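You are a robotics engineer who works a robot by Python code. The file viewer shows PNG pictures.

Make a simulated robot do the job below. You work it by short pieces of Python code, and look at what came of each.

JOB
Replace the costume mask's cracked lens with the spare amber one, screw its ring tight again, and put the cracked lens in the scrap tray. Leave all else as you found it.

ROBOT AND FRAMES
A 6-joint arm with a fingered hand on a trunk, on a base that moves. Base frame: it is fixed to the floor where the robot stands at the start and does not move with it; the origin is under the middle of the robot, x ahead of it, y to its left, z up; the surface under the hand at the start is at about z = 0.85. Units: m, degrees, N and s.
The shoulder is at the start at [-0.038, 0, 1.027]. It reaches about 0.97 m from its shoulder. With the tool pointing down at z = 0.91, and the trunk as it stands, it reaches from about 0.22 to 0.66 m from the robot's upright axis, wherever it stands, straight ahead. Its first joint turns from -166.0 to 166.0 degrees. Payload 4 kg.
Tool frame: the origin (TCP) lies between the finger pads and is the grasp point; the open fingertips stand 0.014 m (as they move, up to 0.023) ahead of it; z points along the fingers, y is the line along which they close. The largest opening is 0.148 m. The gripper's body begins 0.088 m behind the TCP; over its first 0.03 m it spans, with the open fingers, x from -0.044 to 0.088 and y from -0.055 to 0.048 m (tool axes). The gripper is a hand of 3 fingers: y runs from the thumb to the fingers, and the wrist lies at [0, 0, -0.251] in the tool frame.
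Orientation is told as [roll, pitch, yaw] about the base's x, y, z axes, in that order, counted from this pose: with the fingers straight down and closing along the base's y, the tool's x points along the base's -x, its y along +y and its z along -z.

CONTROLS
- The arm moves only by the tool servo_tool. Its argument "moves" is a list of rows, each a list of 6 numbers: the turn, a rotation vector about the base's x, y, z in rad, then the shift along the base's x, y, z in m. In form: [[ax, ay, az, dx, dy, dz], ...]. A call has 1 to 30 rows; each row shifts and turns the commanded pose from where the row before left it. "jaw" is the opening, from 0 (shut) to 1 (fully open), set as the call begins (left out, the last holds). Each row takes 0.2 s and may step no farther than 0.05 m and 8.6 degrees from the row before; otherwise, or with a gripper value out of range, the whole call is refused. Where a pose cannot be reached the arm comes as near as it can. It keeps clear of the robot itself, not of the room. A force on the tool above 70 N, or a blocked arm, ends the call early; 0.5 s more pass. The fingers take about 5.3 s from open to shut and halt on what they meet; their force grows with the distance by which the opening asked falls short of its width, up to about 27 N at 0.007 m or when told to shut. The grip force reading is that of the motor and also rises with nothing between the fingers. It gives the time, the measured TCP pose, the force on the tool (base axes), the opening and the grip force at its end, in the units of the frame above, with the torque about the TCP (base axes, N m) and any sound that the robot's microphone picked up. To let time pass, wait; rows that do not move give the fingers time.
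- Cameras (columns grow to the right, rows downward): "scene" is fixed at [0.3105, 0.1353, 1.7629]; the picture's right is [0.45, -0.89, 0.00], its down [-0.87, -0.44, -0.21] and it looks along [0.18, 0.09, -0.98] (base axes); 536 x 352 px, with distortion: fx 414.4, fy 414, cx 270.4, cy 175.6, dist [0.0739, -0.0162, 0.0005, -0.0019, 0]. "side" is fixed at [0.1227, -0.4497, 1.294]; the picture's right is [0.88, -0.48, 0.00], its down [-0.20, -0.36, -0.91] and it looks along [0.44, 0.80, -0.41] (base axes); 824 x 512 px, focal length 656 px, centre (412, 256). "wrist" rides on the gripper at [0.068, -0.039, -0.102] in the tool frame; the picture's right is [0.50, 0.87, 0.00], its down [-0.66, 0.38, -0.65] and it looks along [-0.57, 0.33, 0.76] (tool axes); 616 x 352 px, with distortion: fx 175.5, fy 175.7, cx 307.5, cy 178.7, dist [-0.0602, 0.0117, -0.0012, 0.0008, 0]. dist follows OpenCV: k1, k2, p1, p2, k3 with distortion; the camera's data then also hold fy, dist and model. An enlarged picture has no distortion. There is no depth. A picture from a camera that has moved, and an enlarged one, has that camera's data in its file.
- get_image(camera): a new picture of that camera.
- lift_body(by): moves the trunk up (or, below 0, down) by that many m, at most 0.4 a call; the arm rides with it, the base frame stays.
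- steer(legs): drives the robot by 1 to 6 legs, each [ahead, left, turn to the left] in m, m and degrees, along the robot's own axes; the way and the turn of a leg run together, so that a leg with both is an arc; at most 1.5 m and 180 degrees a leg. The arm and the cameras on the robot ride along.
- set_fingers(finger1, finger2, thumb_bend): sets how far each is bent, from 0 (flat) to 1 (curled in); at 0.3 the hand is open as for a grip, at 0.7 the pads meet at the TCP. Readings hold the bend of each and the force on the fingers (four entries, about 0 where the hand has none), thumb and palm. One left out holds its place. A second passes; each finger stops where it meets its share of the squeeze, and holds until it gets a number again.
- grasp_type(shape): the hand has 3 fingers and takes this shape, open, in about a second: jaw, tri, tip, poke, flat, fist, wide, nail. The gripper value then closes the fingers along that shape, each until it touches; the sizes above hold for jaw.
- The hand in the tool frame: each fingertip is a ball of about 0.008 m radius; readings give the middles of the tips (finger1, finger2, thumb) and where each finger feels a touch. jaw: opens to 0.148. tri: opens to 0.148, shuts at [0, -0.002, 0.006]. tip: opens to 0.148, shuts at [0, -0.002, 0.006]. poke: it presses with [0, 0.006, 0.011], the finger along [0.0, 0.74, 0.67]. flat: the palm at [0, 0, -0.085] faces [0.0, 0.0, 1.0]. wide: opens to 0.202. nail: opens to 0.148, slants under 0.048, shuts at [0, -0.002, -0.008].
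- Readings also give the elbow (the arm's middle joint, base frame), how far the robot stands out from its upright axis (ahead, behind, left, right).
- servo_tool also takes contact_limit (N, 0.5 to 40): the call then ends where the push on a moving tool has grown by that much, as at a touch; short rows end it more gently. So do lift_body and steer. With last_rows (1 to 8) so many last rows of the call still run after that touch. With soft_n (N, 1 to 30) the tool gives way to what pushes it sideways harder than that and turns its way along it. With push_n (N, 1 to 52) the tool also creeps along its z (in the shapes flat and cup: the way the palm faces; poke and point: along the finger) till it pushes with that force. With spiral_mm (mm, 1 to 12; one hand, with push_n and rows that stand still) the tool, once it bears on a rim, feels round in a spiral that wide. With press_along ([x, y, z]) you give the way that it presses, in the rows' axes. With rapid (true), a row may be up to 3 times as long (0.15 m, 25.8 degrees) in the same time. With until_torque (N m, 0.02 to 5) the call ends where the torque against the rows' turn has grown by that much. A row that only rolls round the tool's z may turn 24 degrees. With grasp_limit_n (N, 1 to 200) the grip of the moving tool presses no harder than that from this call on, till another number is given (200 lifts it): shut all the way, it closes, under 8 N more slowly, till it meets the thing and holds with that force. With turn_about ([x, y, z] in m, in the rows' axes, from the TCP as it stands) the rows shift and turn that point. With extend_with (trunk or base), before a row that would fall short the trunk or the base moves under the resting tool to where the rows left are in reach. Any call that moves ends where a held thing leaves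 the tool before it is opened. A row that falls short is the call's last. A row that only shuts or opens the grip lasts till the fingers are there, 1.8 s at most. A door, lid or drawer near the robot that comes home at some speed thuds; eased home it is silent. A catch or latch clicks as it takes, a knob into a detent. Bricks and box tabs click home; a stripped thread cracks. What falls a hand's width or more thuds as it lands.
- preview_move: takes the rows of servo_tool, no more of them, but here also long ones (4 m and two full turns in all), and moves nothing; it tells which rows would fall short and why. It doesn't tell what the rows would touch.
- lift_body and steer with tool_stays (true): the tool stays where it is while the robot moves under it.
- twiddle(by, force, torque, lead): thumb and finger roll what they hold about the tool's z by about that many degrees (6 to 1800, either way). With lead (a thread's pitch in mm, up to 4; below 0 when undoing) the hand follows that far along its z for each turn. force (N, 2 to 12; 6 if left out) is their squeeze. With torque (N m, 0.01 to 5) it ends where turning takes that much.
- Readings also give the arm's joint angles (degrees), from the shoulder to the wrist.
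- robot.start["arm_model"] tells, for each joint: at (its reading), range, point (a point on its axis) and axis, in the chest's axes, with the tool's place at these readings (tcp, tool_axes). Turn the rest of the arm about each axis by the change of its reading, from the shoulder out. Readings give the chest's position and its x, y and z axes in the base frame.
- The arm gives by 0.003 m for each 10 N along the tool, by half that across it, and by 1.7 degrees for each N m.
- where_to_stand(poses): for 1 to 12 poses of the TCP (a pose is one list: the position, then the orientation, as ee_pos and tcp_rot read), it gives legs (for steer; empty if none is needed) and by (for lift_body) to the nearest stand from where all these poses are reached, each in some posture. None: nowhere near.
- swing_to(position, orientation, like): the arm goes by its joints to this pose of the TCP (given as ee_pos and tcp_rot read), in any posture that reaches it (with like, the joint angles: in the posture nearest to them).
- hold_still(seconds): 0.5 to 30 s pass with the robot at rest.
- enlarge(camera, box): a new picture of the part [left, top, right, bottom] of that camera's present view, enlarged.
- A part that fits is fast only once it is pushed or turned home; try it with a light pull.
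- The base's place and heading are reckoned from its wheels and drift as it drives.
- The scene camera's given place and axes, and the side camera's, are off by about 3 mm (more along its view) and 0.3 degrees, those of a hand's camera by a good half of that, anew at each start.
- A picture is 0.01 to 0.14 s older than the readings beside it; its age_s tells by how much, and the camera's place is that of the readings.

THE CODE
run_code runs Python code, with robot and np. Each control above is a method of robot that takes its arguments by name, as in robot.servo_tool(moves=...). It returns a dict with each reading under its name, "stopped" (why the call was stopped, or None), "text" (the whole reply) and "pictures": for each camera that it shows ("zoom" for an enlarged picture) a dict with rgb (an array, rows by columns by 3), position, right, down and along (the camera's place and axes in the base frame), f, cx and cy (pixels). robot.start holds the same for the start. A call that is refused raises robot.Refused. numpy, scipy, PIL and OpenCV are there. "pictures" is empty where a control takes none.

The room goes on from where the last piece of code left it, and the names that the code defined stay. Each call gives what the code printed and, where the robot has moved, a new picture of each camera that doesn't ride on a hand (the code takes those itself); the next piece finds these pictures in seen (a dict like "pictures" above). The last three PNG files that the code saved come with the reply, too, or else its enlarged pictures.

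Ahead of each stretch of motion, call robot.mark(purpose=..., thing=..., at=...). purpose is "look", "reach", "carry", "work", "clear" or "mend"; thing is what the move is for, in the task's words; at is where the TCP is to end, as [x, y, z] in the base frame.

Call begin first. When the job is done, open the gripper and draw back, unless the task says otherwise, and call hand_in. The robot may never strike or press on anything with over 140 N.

Request:
begin()

```text
The code runs in /workdir/runs/start0.
time: 0.0
ee_pos: [0.3356, 0.0779, 1.1507]
tcp_rot: [0.0, -0.1, 0.0]
force: [0.2, 0.1, 0.3]
wrist_torque: [0.01, 0.0, 0.0]
width: 0.148
grasp_force: 0.1
shape: jaw
bend: [0.3, 0.3, 0.3]
finger forces: [0.0, 0.1, 0.0, 0.1, 0.1, 0.1]
fingertips: [[0.0713, 0.0412, 0.0055], [-0.0713, 0.0407, 0.0051], [-0.0001, -0.0817, 0.006]]
joint angles: [-14.9, -10.9, 0.0, 96.8, -2.8, 83.7, -75.0]
elbow: [-0.0003, -0.0099, 1.4008]
trunk travel left (down, up): [-0.178, 0.139]
robot x, y, heading: [-0.0015, 0.0009, -0.0]
stands out: [0.419, 0.313, 0.332, 0.26]
chest position: [-0.0687, -0.0003, 1.033]
chest axes: [[0.9824, 0.0, -0.1866], [0.0, 1.0, 0.0], [0.1866, 0.0, 0.9824]]
at 0 s; pictures: scene, side
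```

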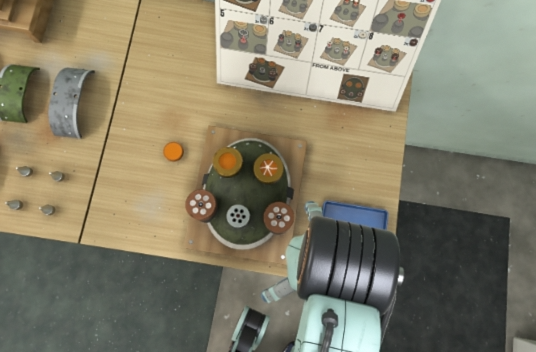

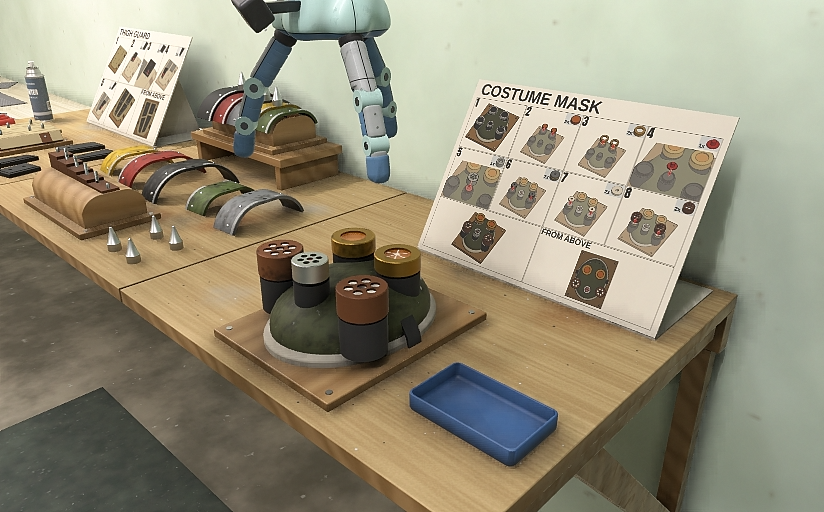

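```python
from PIL import Image
import cv2
def save(p,name):
    Image.fromarray(p['rgb']).save(name)
r=robot.enlarge(camera='side',box=[240,210,440,370]); z1=r['pictures']['zoom']; save(z1,'a.png')
r=robot.enlarge(camera='side',box=[410,70,750,340]); z2=r['pictures']['zoom']; save(z2,'b.png')
r=robot.enlarge(camera='scene',box=[150,120,320,260]); z3=r['pictures']['zoom']; save(z3,'c.png')
for z in (z1,z2,z3): print({k:(v if k!='rgb' else v.shape) for k,v in z.items()})
print(robot.start.keys()); print(robot.start['arm_model'])
```

```text
{'position': array([ 0.1227, -0.4497,  1.294 ]), 'right': array([ 0.8753, -0.4836,  0.    ]), 'down': array([-0.1998, -0.3616, -0.9107]), 'along': array([ 0.4404,  0.7971, -0.4131]), 'f': 2099.3, 'cx': 642.4, 'cy': 147.2, 'age_s': 0.033, 'rgb': (512, 824, 3)}
{'position': array([ 0.1227, -0.4497,  1.294 ]), 'right': array([ 0.8753, -0.4836,  0.    ]), 'down': array([-0.1998, -0.3616, -0.9107]), 'along': array([ 0.4404,  0.7971, -0.4131]), 'f': 1244.1, 'cx': 93.4, 'cy': 352.7, 'age_s': 0.033, 'rgb': (512, 824, 3)}
{'position': array([0.3105, 0.1353, 1.7629]), 'right': array([ 0.4535, -0.8913,  0.    ]), 'down': array([-0.8721, -0.4437, -0.2061]), 'along': array([ 0.1837,  0.0935, -0.9785]), 'f': 1041.5, 'cx': 355.6, 'cy': 139.4, 'age_s': 0.028, 'rgb': (351, 536, 3)}
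dict_keys(['stopped', 'text', 'time', 'ee_pos', 'tcp_rot', 'force', 'wrist_torque', 'width', 'grasp_force', 'shape', 'bend', 'finger forces', 'fingertips', 'joint angles', 'elbow', 'trunk travel left (down, up)', 'robot x, y, heading', 'stands out', 'chest position', 'chest axes', 'pictures', 'arm_model'])
{'at': [-14.9, -10.91, 0.0, 96.76, -2.77, 83.75, -75.05], 'range': [[-164.0, 164.0], [-84.0, 118.0], [0.0, 0.0], [2.0, 147.0], [-164.0, 164.0], [-115.0, 115.0], [-172.0, 172.0]], 'point': [[0.03, 0.0, -0.1675], [0.03, 0.0, 0.0], [0.0095, -0.0055, 0.1103], [-0.0024, -0.0086, 0.3748], [0.1016, 0.019, 0.4207], [0.3281, 0.0793, 0.4377], [0.3411, 0.0793, 0.369]], 'axis': [[0.0, 0.0, -1.0], [-0.2572, 0.9664, 0.0], [0.0, 0.0, 0.0], [-0.2572, 0.9664, 0.0], [0.9638, 0.2565, 0.0723], [-0.2535, 0.9661, -0.0482], [0.1867, 0.0, -0.9824]], 'slides': [False, False, False, False, False, False, False], 'tcp': [0.3749, 0.0793, 0.1915], 'tool_axes': [[-0.9824, 0.0, -0.1867], [0.0, 1.0, 0.0], [0.1867, 0.0, -0.9824]]}
at 0 s; pictures: a.png, b.png, c.png
```

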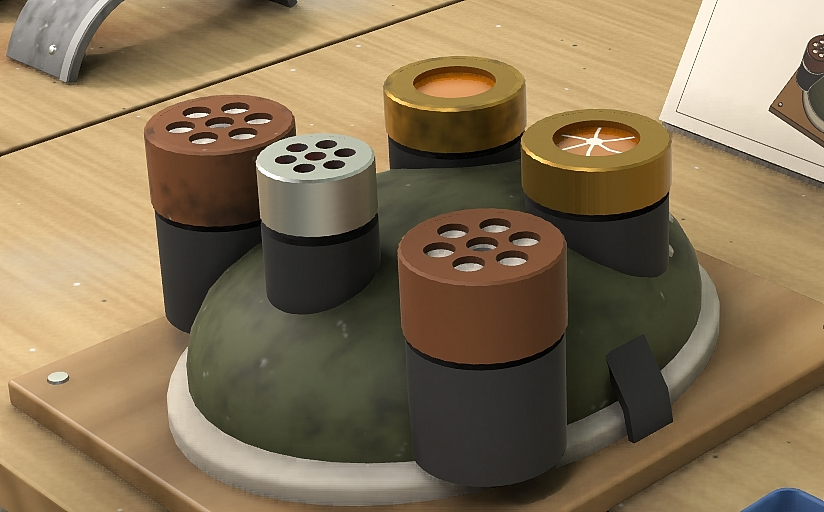

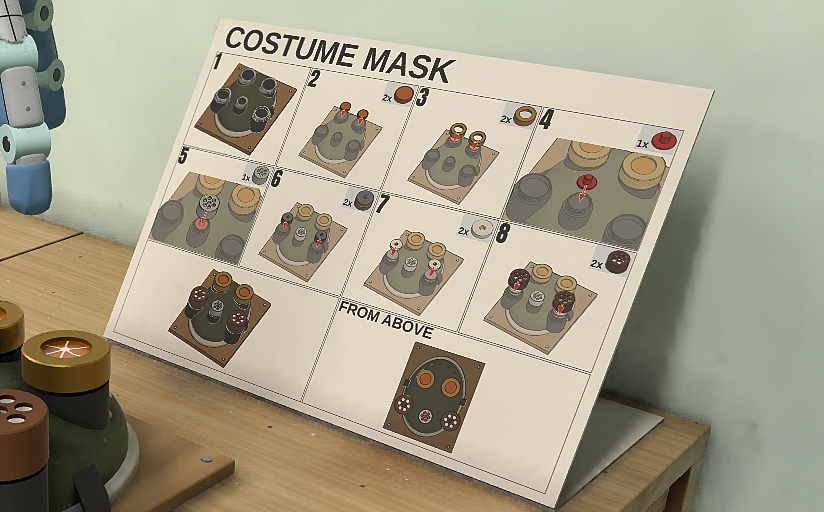

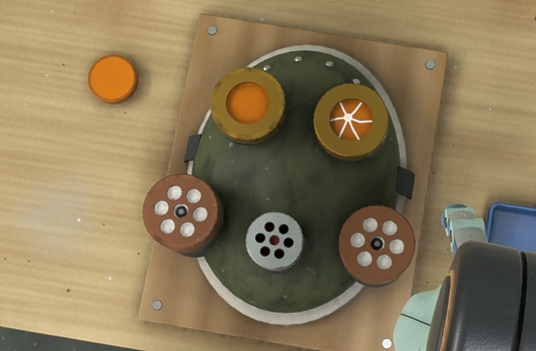

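```python
r=robot.enlarge(camera='side',box=[460,95,590,175]); save(r['pictures']['zoom'],'a.png')
r=robot.enlarge(camera='side',box=[530,105,660,185]); save(r['pictures']['zoom'],'b.png')
r=robot.get_image(camera='wrist'); w0=r['pictures']['wrist']; save(w0,'c.png'); print({k:(v if k!='rgb' else v.shape) for k,v in w0.items()})
```

```text
{'position': array([0.2699, 0.039 , 1.2544]), 'right': array([-4.998e-01,  8.661e-01,  1.000e-04]), 'down': array([0.6557, 0.3783, 0.6534]), 'along': array([ 0.5659,  0.3266, -0.757 ]), 'f': 175.5, 'cx': 307.5, 'cy': 178.7, 'fy': 175.7, 'dist': array([-0.0602,  0.0117, -0.0012,  0.0008,  0.    ]), 'model': 'radial', 'age_s': 0.024, 'rgb': (352, 616, 3)}
at 0 s; pictures: a.png, b.png, c.png
```

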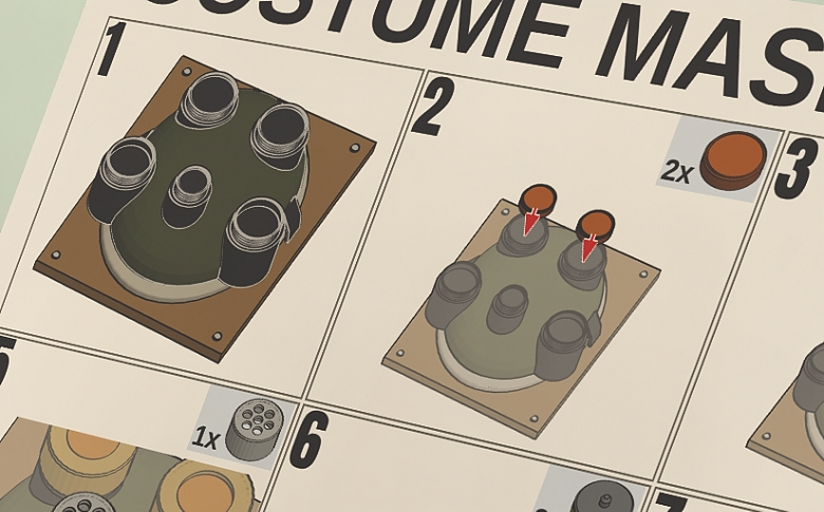

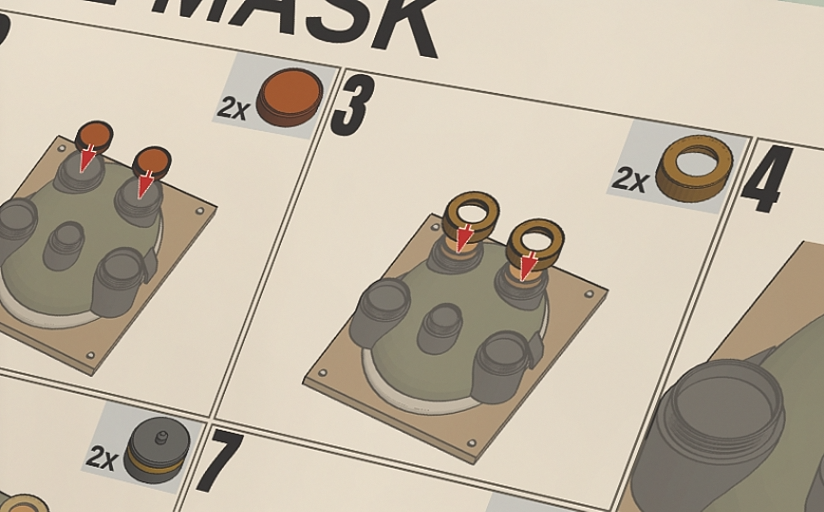

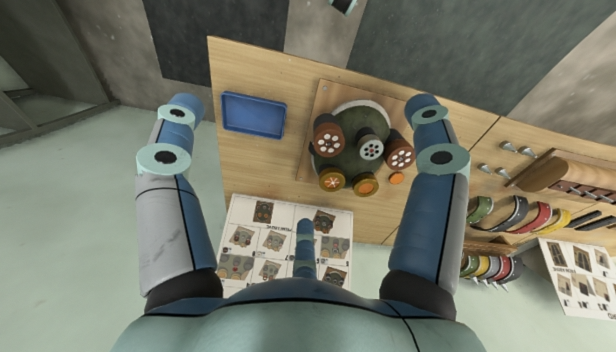

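```python
def zoom(cam,cx,cy,w):
    W,H={'scene':(536,352),'side':(824,512),'wrist':(616,352)}[cam]
    h=w*H/W
    return robot.enlarge(camera=cam,box=[int(round(cx-w/2)),int(round(cy-h/2)),int(round(cx+w/2)),int(round(cy+h/2))])['pictures']['zoom']
def saveup(p,name,s=2):
    im=Image.fromarray(p['rgb']); im.resize((im.width*s,im.height*s),Image.LANCZOS).save(name)
zs_ring=zoom('scene',268,168,80); saveup(zs_ring,'a.png')
zs_sp=zoom('scene',173,152,80); saveup(zs_sp,'b.png')
zd_ring=zoom('side',397,268,120); save(zd_ring,'c.png')
for z in (zs_ring,zs_sp,zd_ring): print({k:(v if k!='rgb' else v.shape) for k,v in z.items() if k in('f','cx','cy','rgb')})
```

```text
{'f': 2777.7, 'cx': 283.7, 'cy': 226.5, 'rgb': (351, 536, 3)}
{'f': 2800.8, 'cx': 920.9, 'cy': 334.7, 'rgb': (351, 536, 3)}
{'f': 4504.9, 'cx': 515.0, 'cy': 173.6, 'rgb': (512, 824, 3)}
at 0 s; pictures: a.png, b.png, c.png
```

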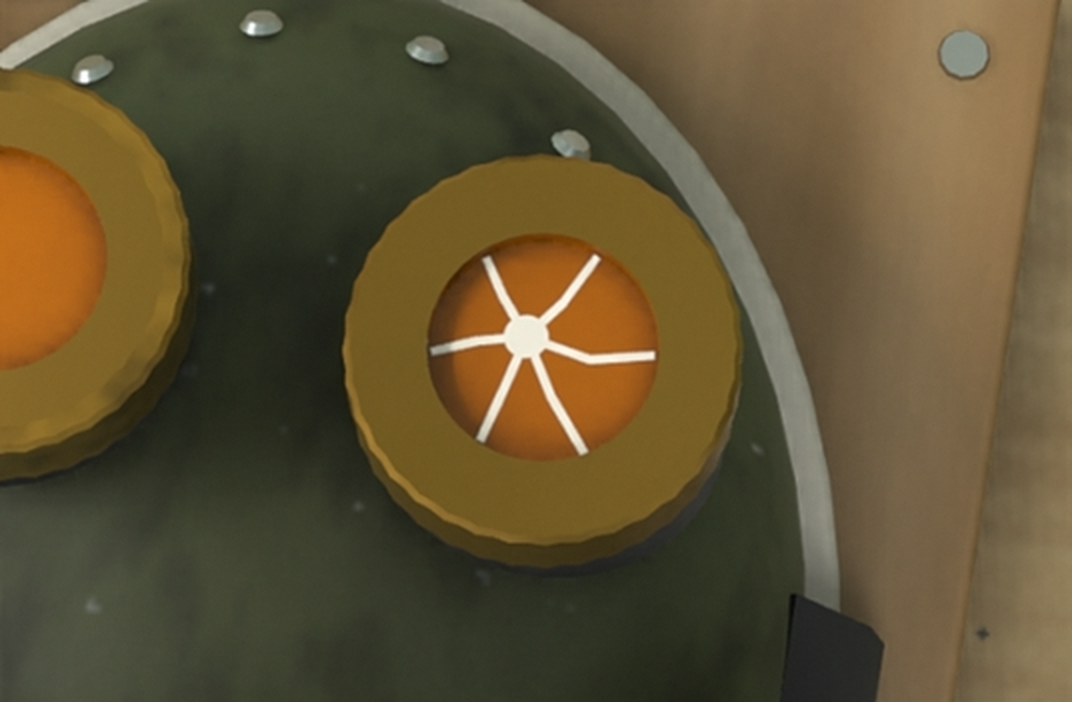

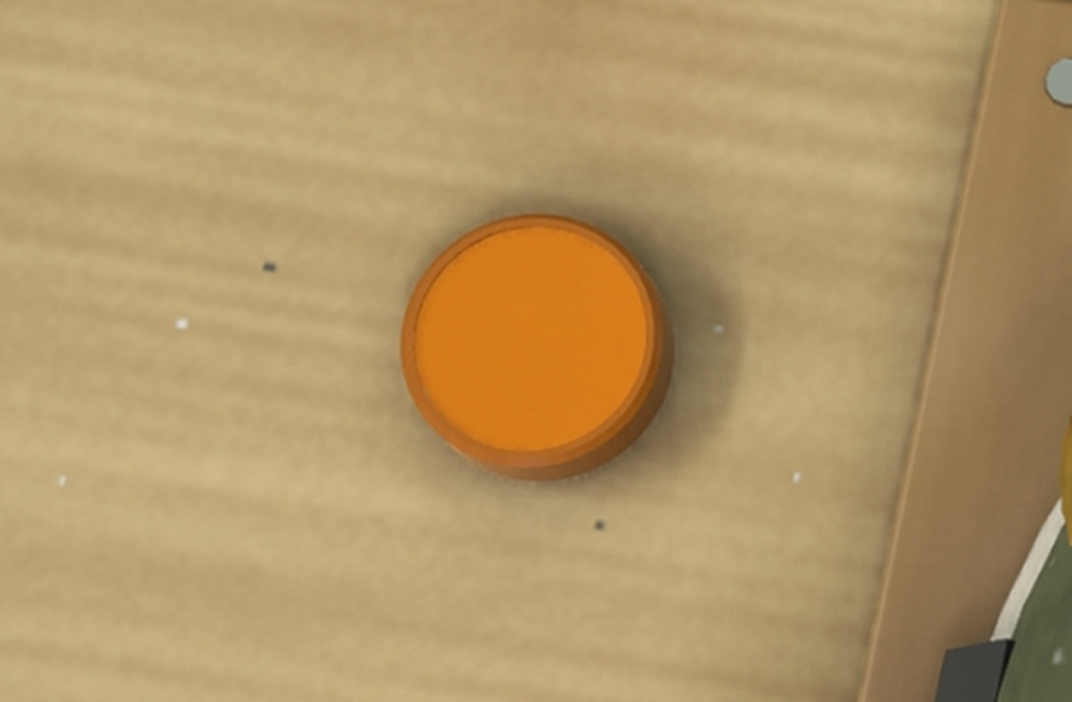

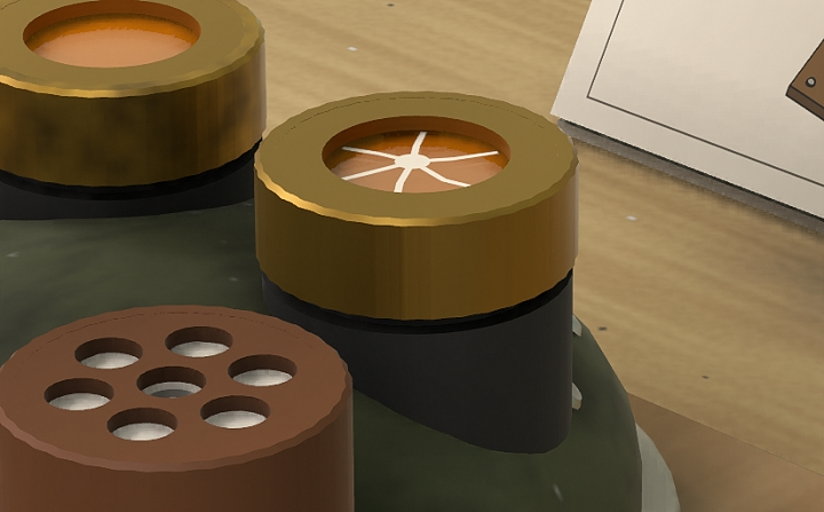

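```python
def ray(p,u,v):
    if 'dist' in p and p.get('dist') is not None and np.any(p['dist']):
        K=np.array([[p['f'],0,p['cx']],[0,p.get('fy',p['f']),p['cy']],[0,0,1.]])
        x,y=cv2.undistortPoints(np.array([[[u,v]]],float),K,np.array(p['dist'],float))[0,0]
    else:
        x=(u-p['cx'])/p['f']; y=(v-p['cy'])/p.get('fy',p['f'])
    d=np.array(p['along'])+x*np.array(p['right'])+y*np.array(p['down'])
    return np.array(p['position'],float),d/np.linalg.norm(d)
def tri(*rays):
    A=np.zeros((3,3));b=np.zeros(3)
    for o,d in rays:
        M=np.eye(3)-np.outer(d,d);A+=M;b+=M@o
    X=np.linalg.solve(A,b)
    return X,[round(float(np.linalg.norm(np.cross(X-o,d))),4) for o,d in rays]
def onz(p,u,v,z):
    o,d=ray(p,u,v); return o+d*(z-o[2])/d[2]
def proj(p,X):
    X=np.atleast_2d(X)-p['position']
    x=X@p['right']/(X@p['along']); y=X@p['down']/(X@p['along'])
    if p.get('dist') is not None:
        k1,k2,p1,p2,k3=p['dist']; r2=x*x+y*y; c=1+k1*r2+k2*r2**2+k3*r2**3
        x,y=x*c+2*p1*x*y+p2*(r2+2*x*x), y*c+p1*(r2+2*y*y)+2*p2*x*y
    return np.c_[x*p['f']+p['cx'],y*p.get('fy',p['f'])+p['cy']]
np.set_printoptions(precision=4,suppress=True)
X,e=tri(ray(zs_ring,543/2,347/2),ray(zd_ring,416,154)); print('ring top',X,e)
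print('wrist',proj(w0,X))
print('ring dia',(741-344)/2/zs_ring['f']*((X-zs_ring['position'])@zs_ring['along']), (579-254)/zd_ring['f']*((X-zd_ring['position'])@zd_ring['along']))
S=robot.start['pictures']['scene']; D=robot.start['pictures']['side']
print('eye L',tri(ray(z3,247,102),ray(z1,455,81)))
print('filter R',tri(ray(z3,376,243),ray(z1,482,243)))
print('filter L',tri(ray(z3,180,211),ray(z1,219,122)))
print('mouth',tri(ray(z3,274,239),ray(z1,315,156)))
print('screw BL',tri(ray(z3,157,304),ray(z1,58,376)))
print('screw TR',tri(ray(z3,430,65),ray(D,473,311)))
print('screw BR',tri(ray(z3,386,343),ray(D,329,391.5)))
for z in (0.85,0.86,0.87): print('spare',onz(zs_sp,531/2,339/2,z), (663-401)/2/zs_sp['f']*((onz(zs_sp,531/2,339/2,z)-zs_sp['position'])@zs_sp['along']))
print(proj(D,onz(zs_sp,531/2,339/2,.86)))
print('spare tri', tri(ray(zs_sp,531/2,339/2),ray(w0,396.5,178.5)))
for uv in [(409,392),(458,362),(559,411),(511,452)]: print('tray',onz(D,*uv,0.87))
zw=zoom('wrist',362,160,130); save(zw,'a.png')
zt=zoom('side',484,412,200); save(zt,'b.png')
zi=zoom('side',575,121,40); save(zi,'c.png')
```

```text
ring top [0.4745 0.2235 0.9536] [0.0007, 0.0007]
wrist [[332.4614 181.9365]]
ring dia 0.059331788927064685 0.060035497460849706
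eye L (array([0.4496, 0.3042, 0.9537]), [0.0007, 0.0007])
filter R (array([0.3957, 0.1613, 0.9541]), [0.0006, 0.0006])
filter L (array([0.3483, 0.3092, 0.9544]), [0.0008, 0.0008])
mouth (array([0.3611, 0.232 , 0.9676]), [0.0011, 0.0011])
screw BL (array([0.2728, 0.3086, 0.8583]), [0.0014, 0.0014])
screw TR (array([0.572 , 0.1929, 0.8583]), [0.0003, 0.0003])
screw BR (array([0.333 , 0.1185, 0.8578]), [0.0011, 0.0011])
spare [0.4324 0.4454 0.85  ] 0.044183760534342816
spare [0.431 0.442 0.86 ] 0.04369976710095095
spare [0.4297 0.4386 0.87  ] 0.0432157736675591
[[308.8378 263.1628]]
spare tri (array([0.4312, 0.4426, 0.8582]), [0.0001, 0.0001])
tray [0.4009 0.0606 0.87  ]
tray [0.478  0.0837 0.87  ]
tray [ 0.5204 -0.0426  0.87  ]
tray [ 0.44   -0.0685  0.87  ]
at 0 s; pictures: a.png, b.png, c.png
```

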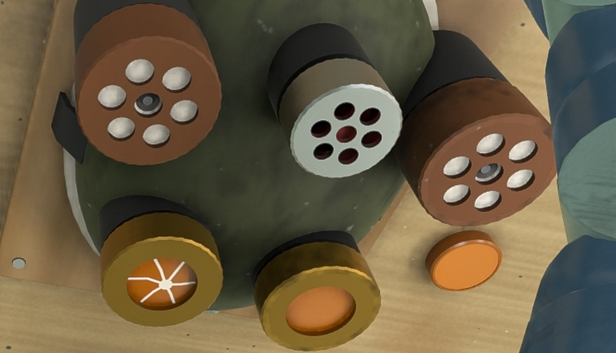

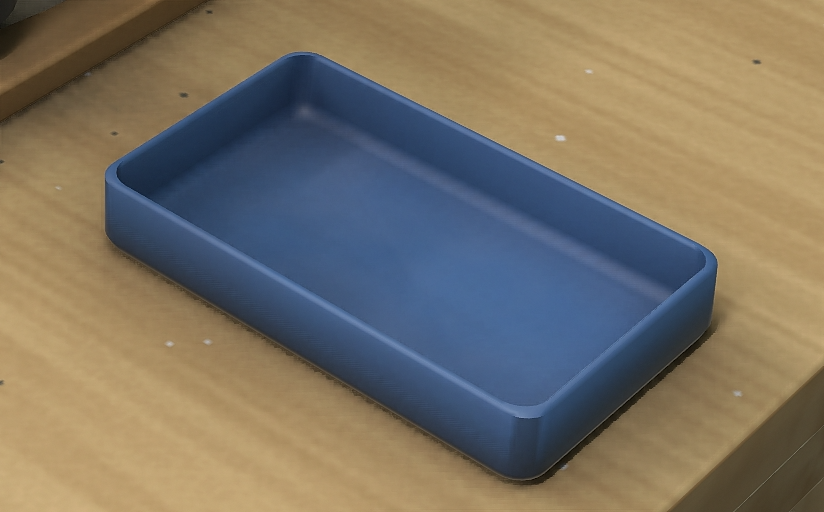

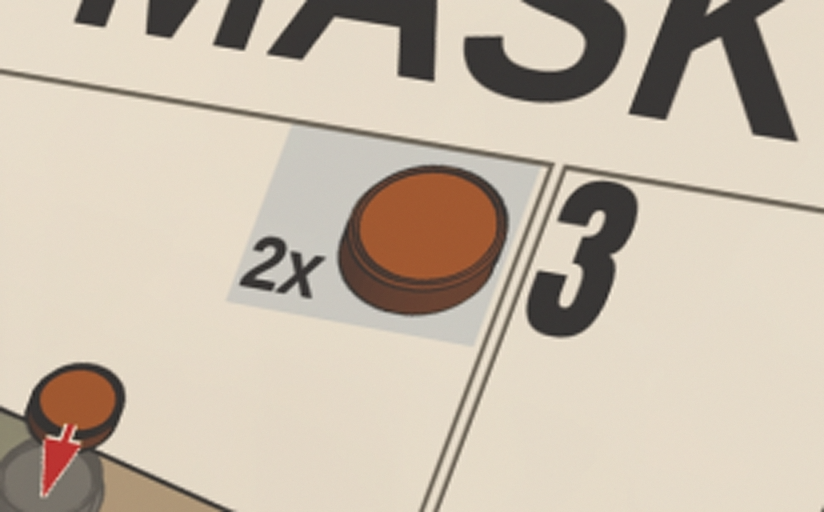

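```python
zf=zoom('side',315,100,300); save(zf,'a.png')
print('sheet bottom',onz(D,419,248,.85),onz(D,656,338,.85), onz(S,217,81,.85),onz(S,397,111,.85))
print(S.keys())
from scipy.spatial.transform import Rotation as Rot
st=robot.start
R0=np.diag([-1.,1,-1])
def Rtool(rot): return Rot.from_euler('xyz',rot,degrees=True).as_matrix()@R0
tips=np.array(st['fingertips'])@Rtool(st['tcp_rot']).T+st['ee_pos']
print(tips,proj(zf,tips))
ring=np.array([0.4745,0.2235,0.9536])
d=ring+[0,0,0.05]-np.array(st['ee_pos'])
print(robot.preview_move(moves=[[0,0,np.radians(-110),*(d/2)],[0,0,np.radians(-110),*(d/2)],[0,0,0,0,0,-0.05],[0,0,np.radians(160),0,0,0],[0,0,np.radians(160),0,0,0]])['text'])
```

```text
sheet bottom [0.6221 0.4299 0.85  ] [0.7471 0.0323 0.85  ] [0.6279 0.4376 0.85  ] [0.7508 0.0308 0.85  ]
dict_keys(['position', 'right', 'down', 'along', 'f', 'cx', 'cy', 'fy', 'dist', 'model', 'age_s', 'rgb'])
[[ 0.2643  0.1191  1.1451]
 [ 0.4069  0.1186  1.1457]
 [ 0.3357 -0.0038  1.1447]] [[206.6943 377.5237]
 [604.9558 325.9077]
 [575.4548 445.2768]]
every row is in reach
fingertips at the last pose, as now bent (base frame): [[0.447, 0.148, 0.948], [0.422, 0.288, 0.948], [0.556, 0.239, 0.948]]
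at 0 s; pictures: scene, side, a.png
```

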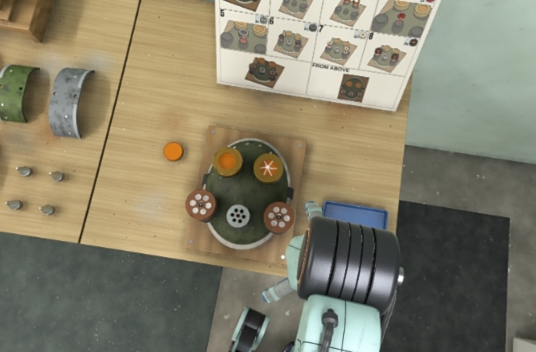

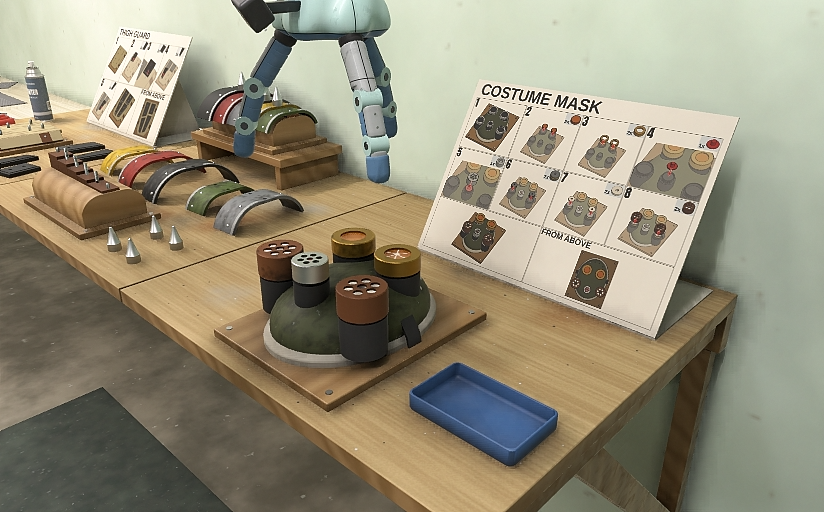

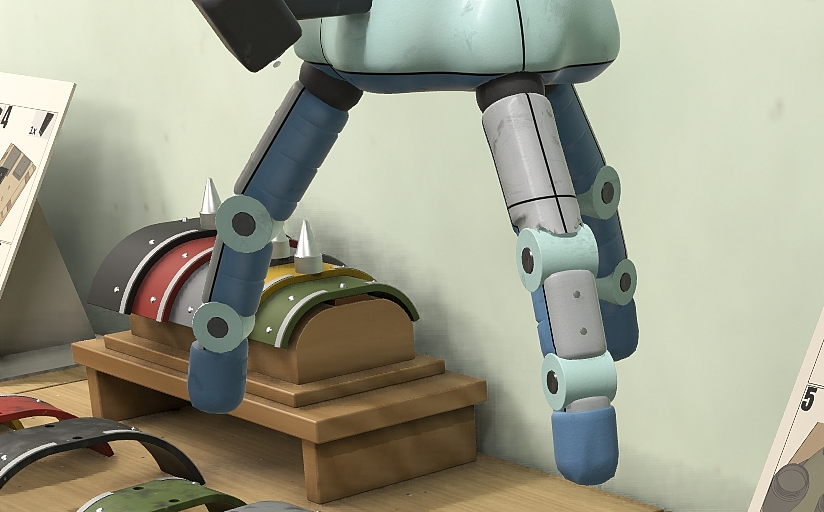

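```python
cur={'pos':np.array(st['ee_pos'],float),'yaw':0.0}
last=st
def show(r):
    print('t',r['time'],'pos',r['ee_pos'],'rot',r['tcp_rot'],'F',r['force'],'T',r['wrist_torque'],'w',r['width'],'g',r['grasp_force'],'stop',r['stopped'])
def sync(r,yaw_guess):
    global last
    last=r
    y=r['tcp_rot'][2]; y=y+360*round((yaw_guess-y)/360)
    return np.array(r['ee_pos'],float),y
def servo(rows,**kw):
    rows=np.array(rows,float)
    r=robot.servo_tool(moves=rows.tolist(),**kw)
    tp=cur['pos']+rows[:,3:].sum(0); ty=cur['yaw']+np.degrees(rows[:,2].sum())
    j=r['joint angles']; yg=-(j[0]+j[6]+90)
    p,y=sync(r,yg)
    if r['stopped'] or 'push_n' in kw or 'soft_n' in kw: cur['pos'],cur['yaw']=p,y
    else: cur['pos'],cur['yaw']=tp,ty
    return r
def ease(n):
    # trapezoid profile
    k=min(3,n//3); w=np.ones(n)
    for i in range(k): w[i]=w[-1-i]=(i+1)/(k+1)
    return w/w.sum()
def line(pos,yaw=None,step=0.035,n=None):
    d=np.array(pos)-cur['pos']; dy=0 if yaw is None else yaw-cur['yaw']
    if n is None:
        n=1
        while ease(n).max()*np.linalg.norm(d)>step or ease(n).max()*abs(dy)>8.55: n+=1
    return [[0,0,np.radians(dy)*w,*(d*w)] for w in ease(n)]
tgt=ring+[0,0,0.045]
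rows=line(tgt,-223); print(len(rows))
robot.mark(purpose='reach',thing="the cracked lens's ring",at=ring.tolist())
r=servo(rows,jaw=0.52); print(r['text'])
w1=robot.get_image(camera='wrist')['pictures']['wrist']; saveup(w1,'a.png')
zd=zoom('side',397,225,240); save(zd,'b.png')
```

```text
30
time: 6.5
ee_pos: [0.4751, 0.2249, 1.0016]
tcp_rot: [-0.2, -0.1, 136.8]
force: [-0.1, 0.1, 0.6]
wrist_torque: [0.01, 0.0, -0.01]
width: 0.0768
grasp_force: 0.0
shape: jaw
bend: [0.49, 0.49, 0.49]
finger forces: [0.1, 0.1, 0.0, 0.1, 0.0, 0.1]
fingertips: [[0.0402, 0.0227, 0.006], [-0.0406, 0.023, 0.0067], [0.0005, -0.0464, 0.0062]]
joint angles: [-25.9, 20.6, 0.0, 79.3, -4.8, 70.4, 160.1]
elbow: [0.1724, 0.0718, 1.3304]
joints allow a turn about the tool's z of: [10.0, -330.0]
trunk travel left (down, up): [-0.178, 0.139]
robot x, y, heading: [-0.0015, 0.0009, -0.0]
stands out: [0.582, 0.313, 0.332, 0.26]
chest position: [-0.0689, -0.0004, 1.033]
chest axes: [[0.9825, 0.0, -0.1864], [0.0, 1.0, 0.0001], [0.1864, -0.0001, 0.9825]]
at 6 s; pictures: scene, side, a.png, b.png
```

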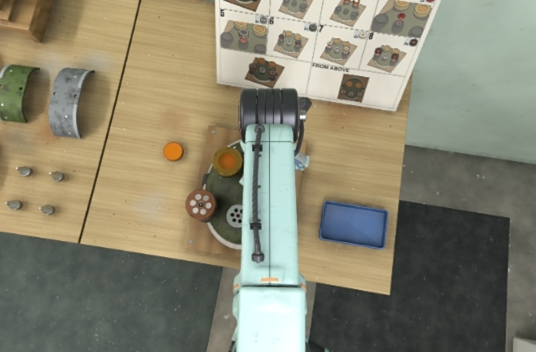

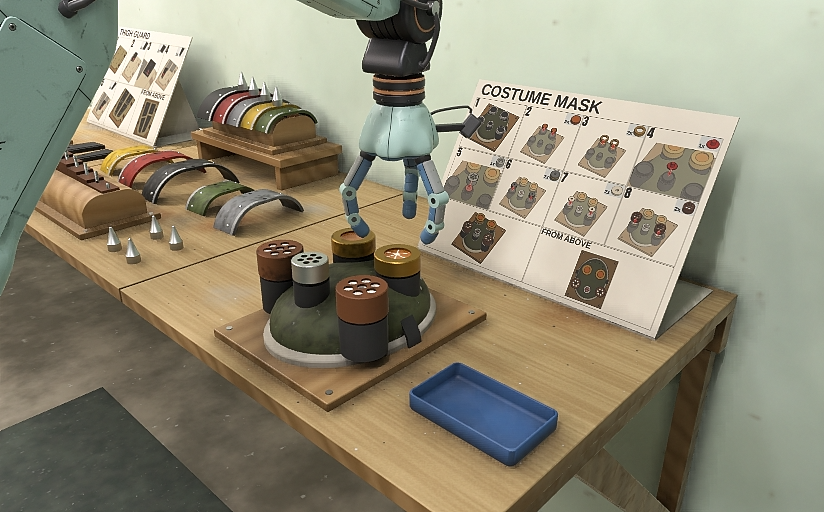

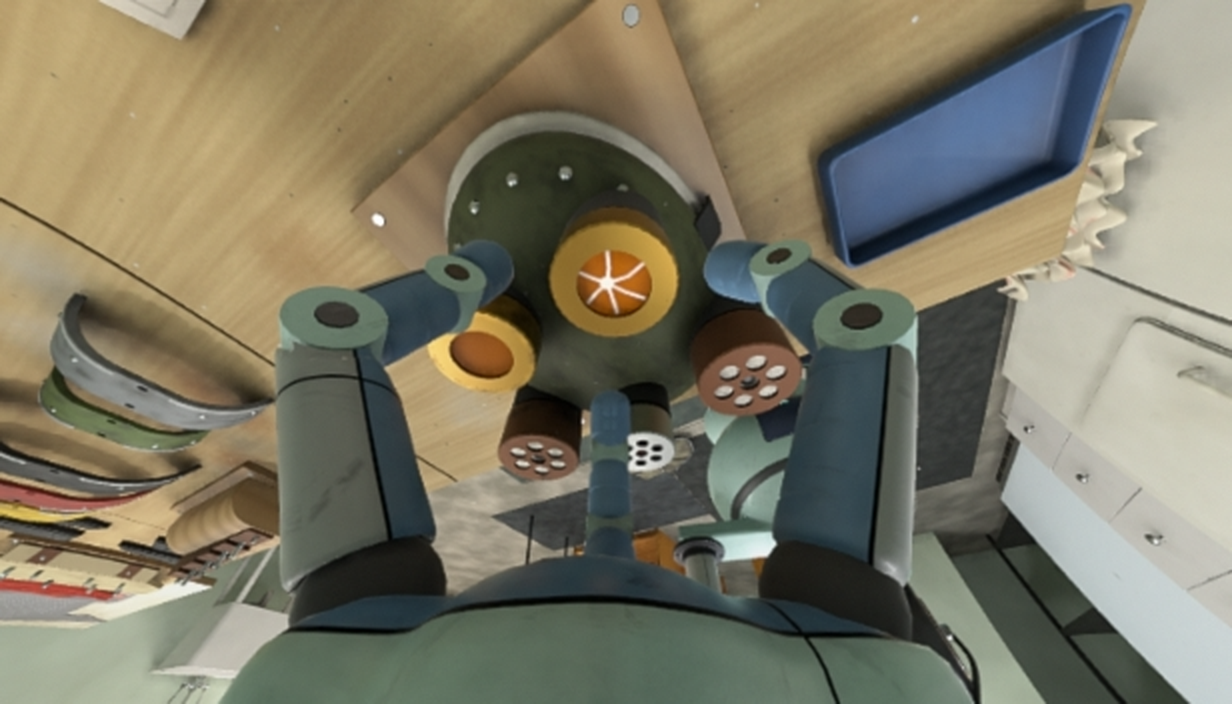

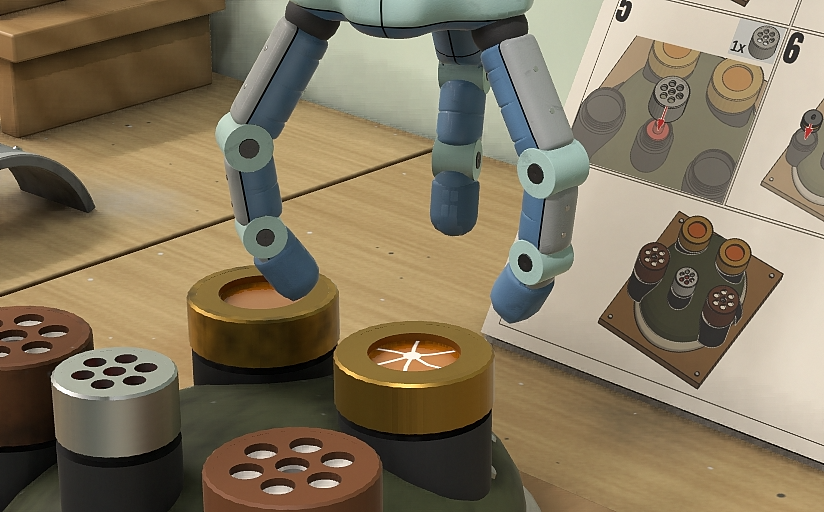

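```python
r1=r
zw1=zoom('wrist',307,150,150); saveup(zw1,'a.png')
zd1=zoom('side',397,225,150); save(zd1,'b.png')
zs_tray=zoom('scene',353,224,100); save(zs_tray,'c.png')
tips=np.array(r['fingertips'])@Rtool(r['tcp_rot']).T+r['ee_pos']
print(tips,proj(zd1,tips),proj(zw1,tips)*2,proj(zw1,ring)*2)
```

```text
[[0.4889 0.1809 0.9955]
 [0.4298 0.236  0.9949]
 [0.5072 0.2584 0.9956]] [[564.3923 291.9821]
 [215.0192 261.2354]
 [469.2824 170.1847]] [[1082.3608  248.937 ]
 [ 603.6379  797.5257]
 [ 123.0022  243.3757]] [[622.6477 263.4775]]
at 6 s; pictures: a.png, b.png, c.png
```

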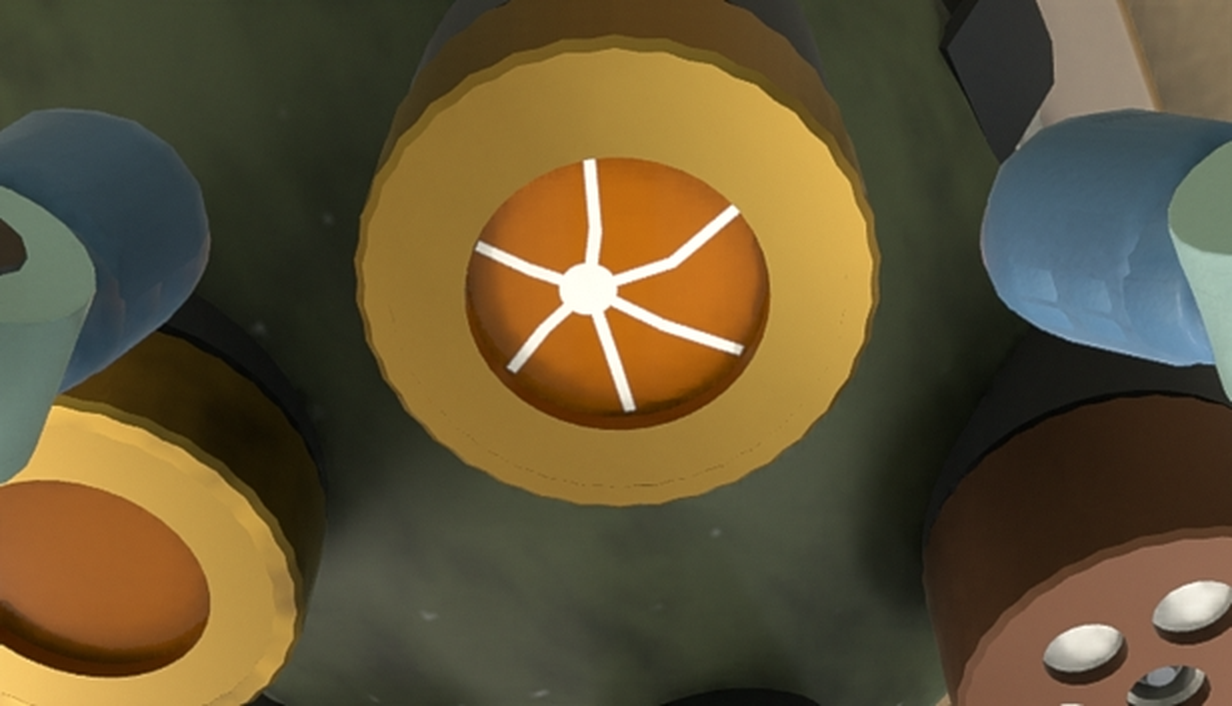

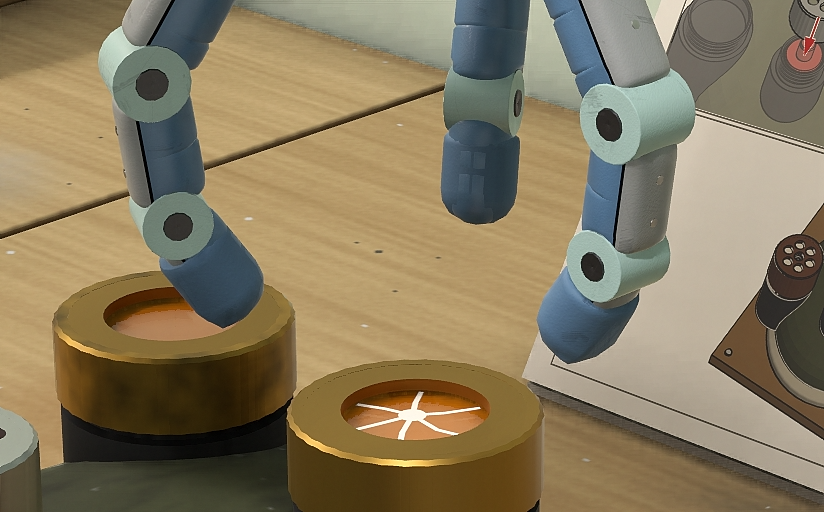

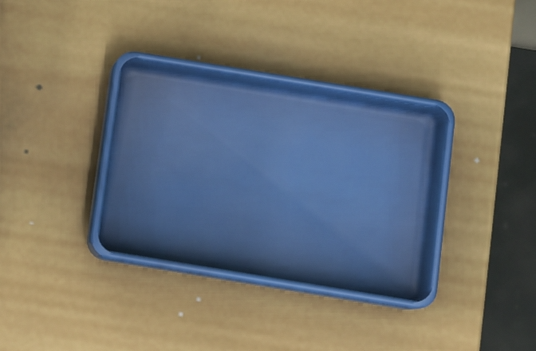

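```python
zw1b=zoom('wrist',308,185,210); saveup(zw1b,'a.png')
zw1c=zoom('wrist',270,68,236); saveup(zw1c,'b.png')
saveup(zw,'c.png')
```

```text
at 6 s; pictures: a.png, b.png, c.png
```

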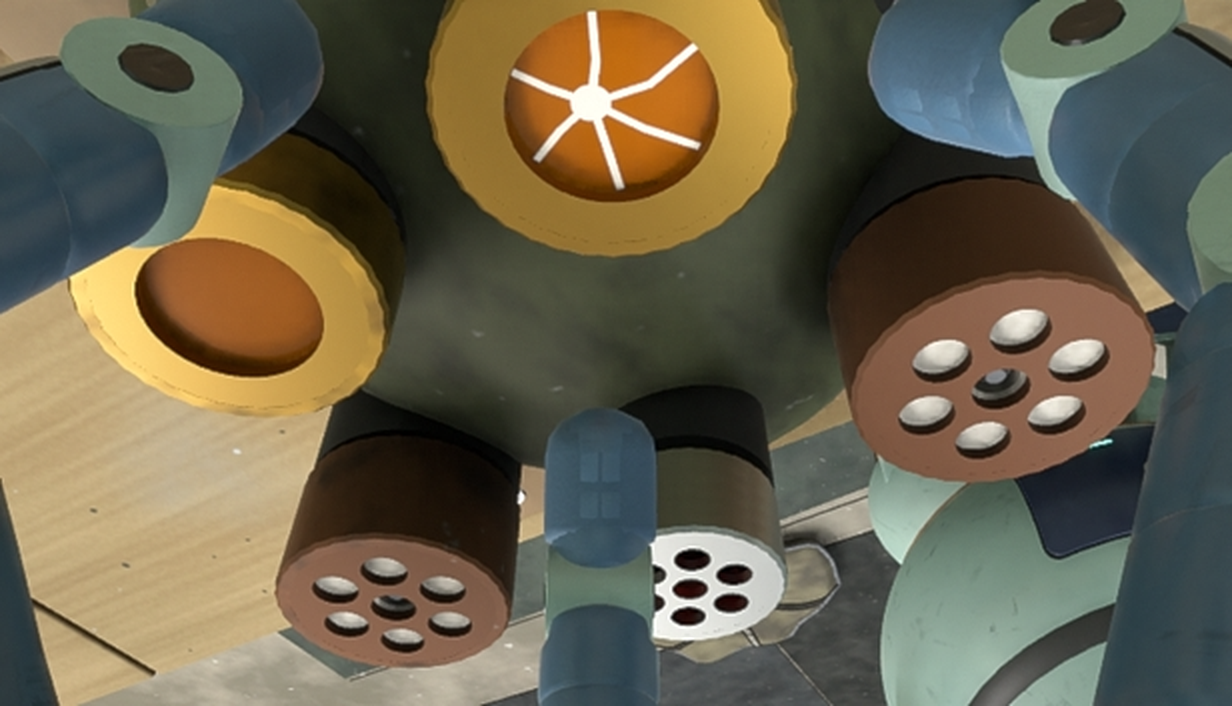

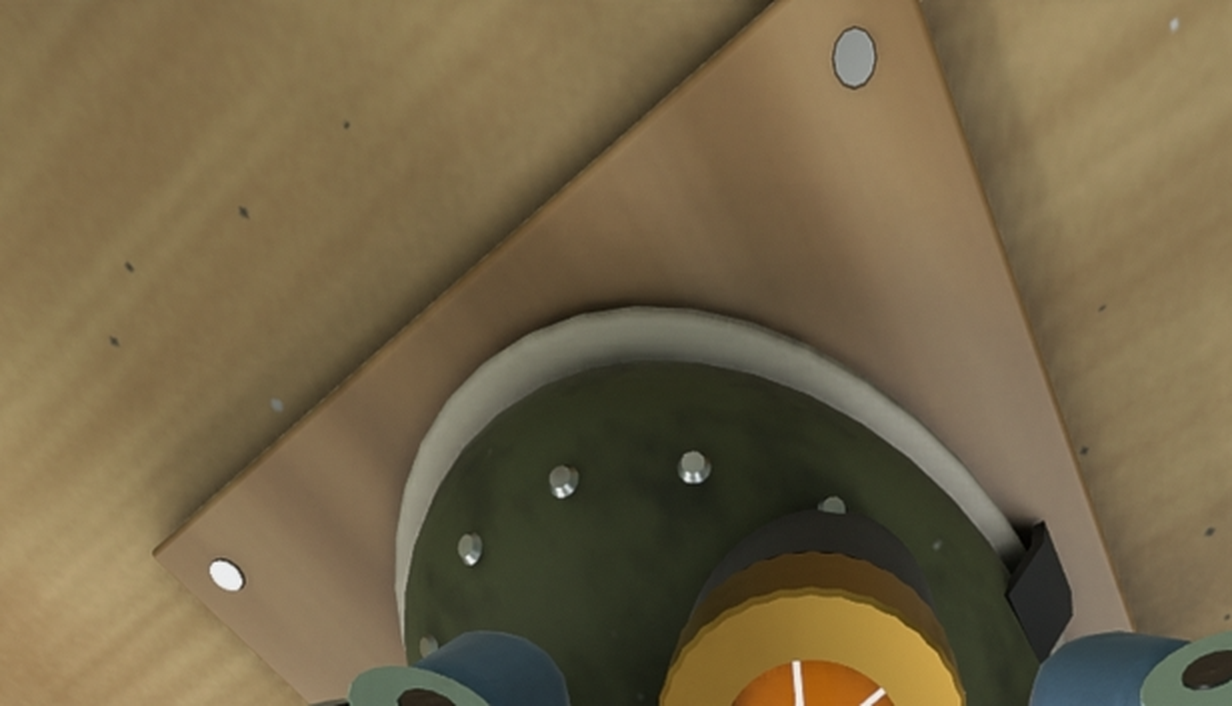

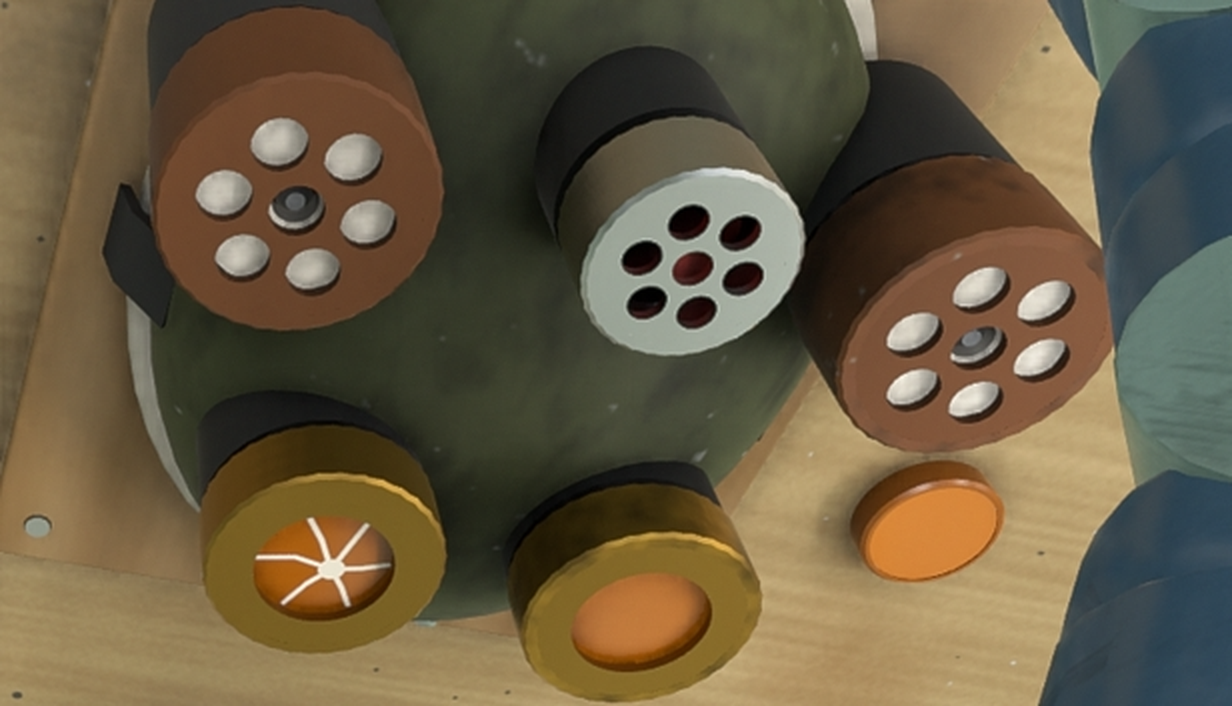

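```python
saveup(z3,'a.png',3)
zd2=zoom('side',440,320,140); save(zd2,'b.png')
zd3=zoom('side',300,350,200); save(zd3,'c.png')
```

```text
at 6 s; pictures: a.png, b.png, c.png
```

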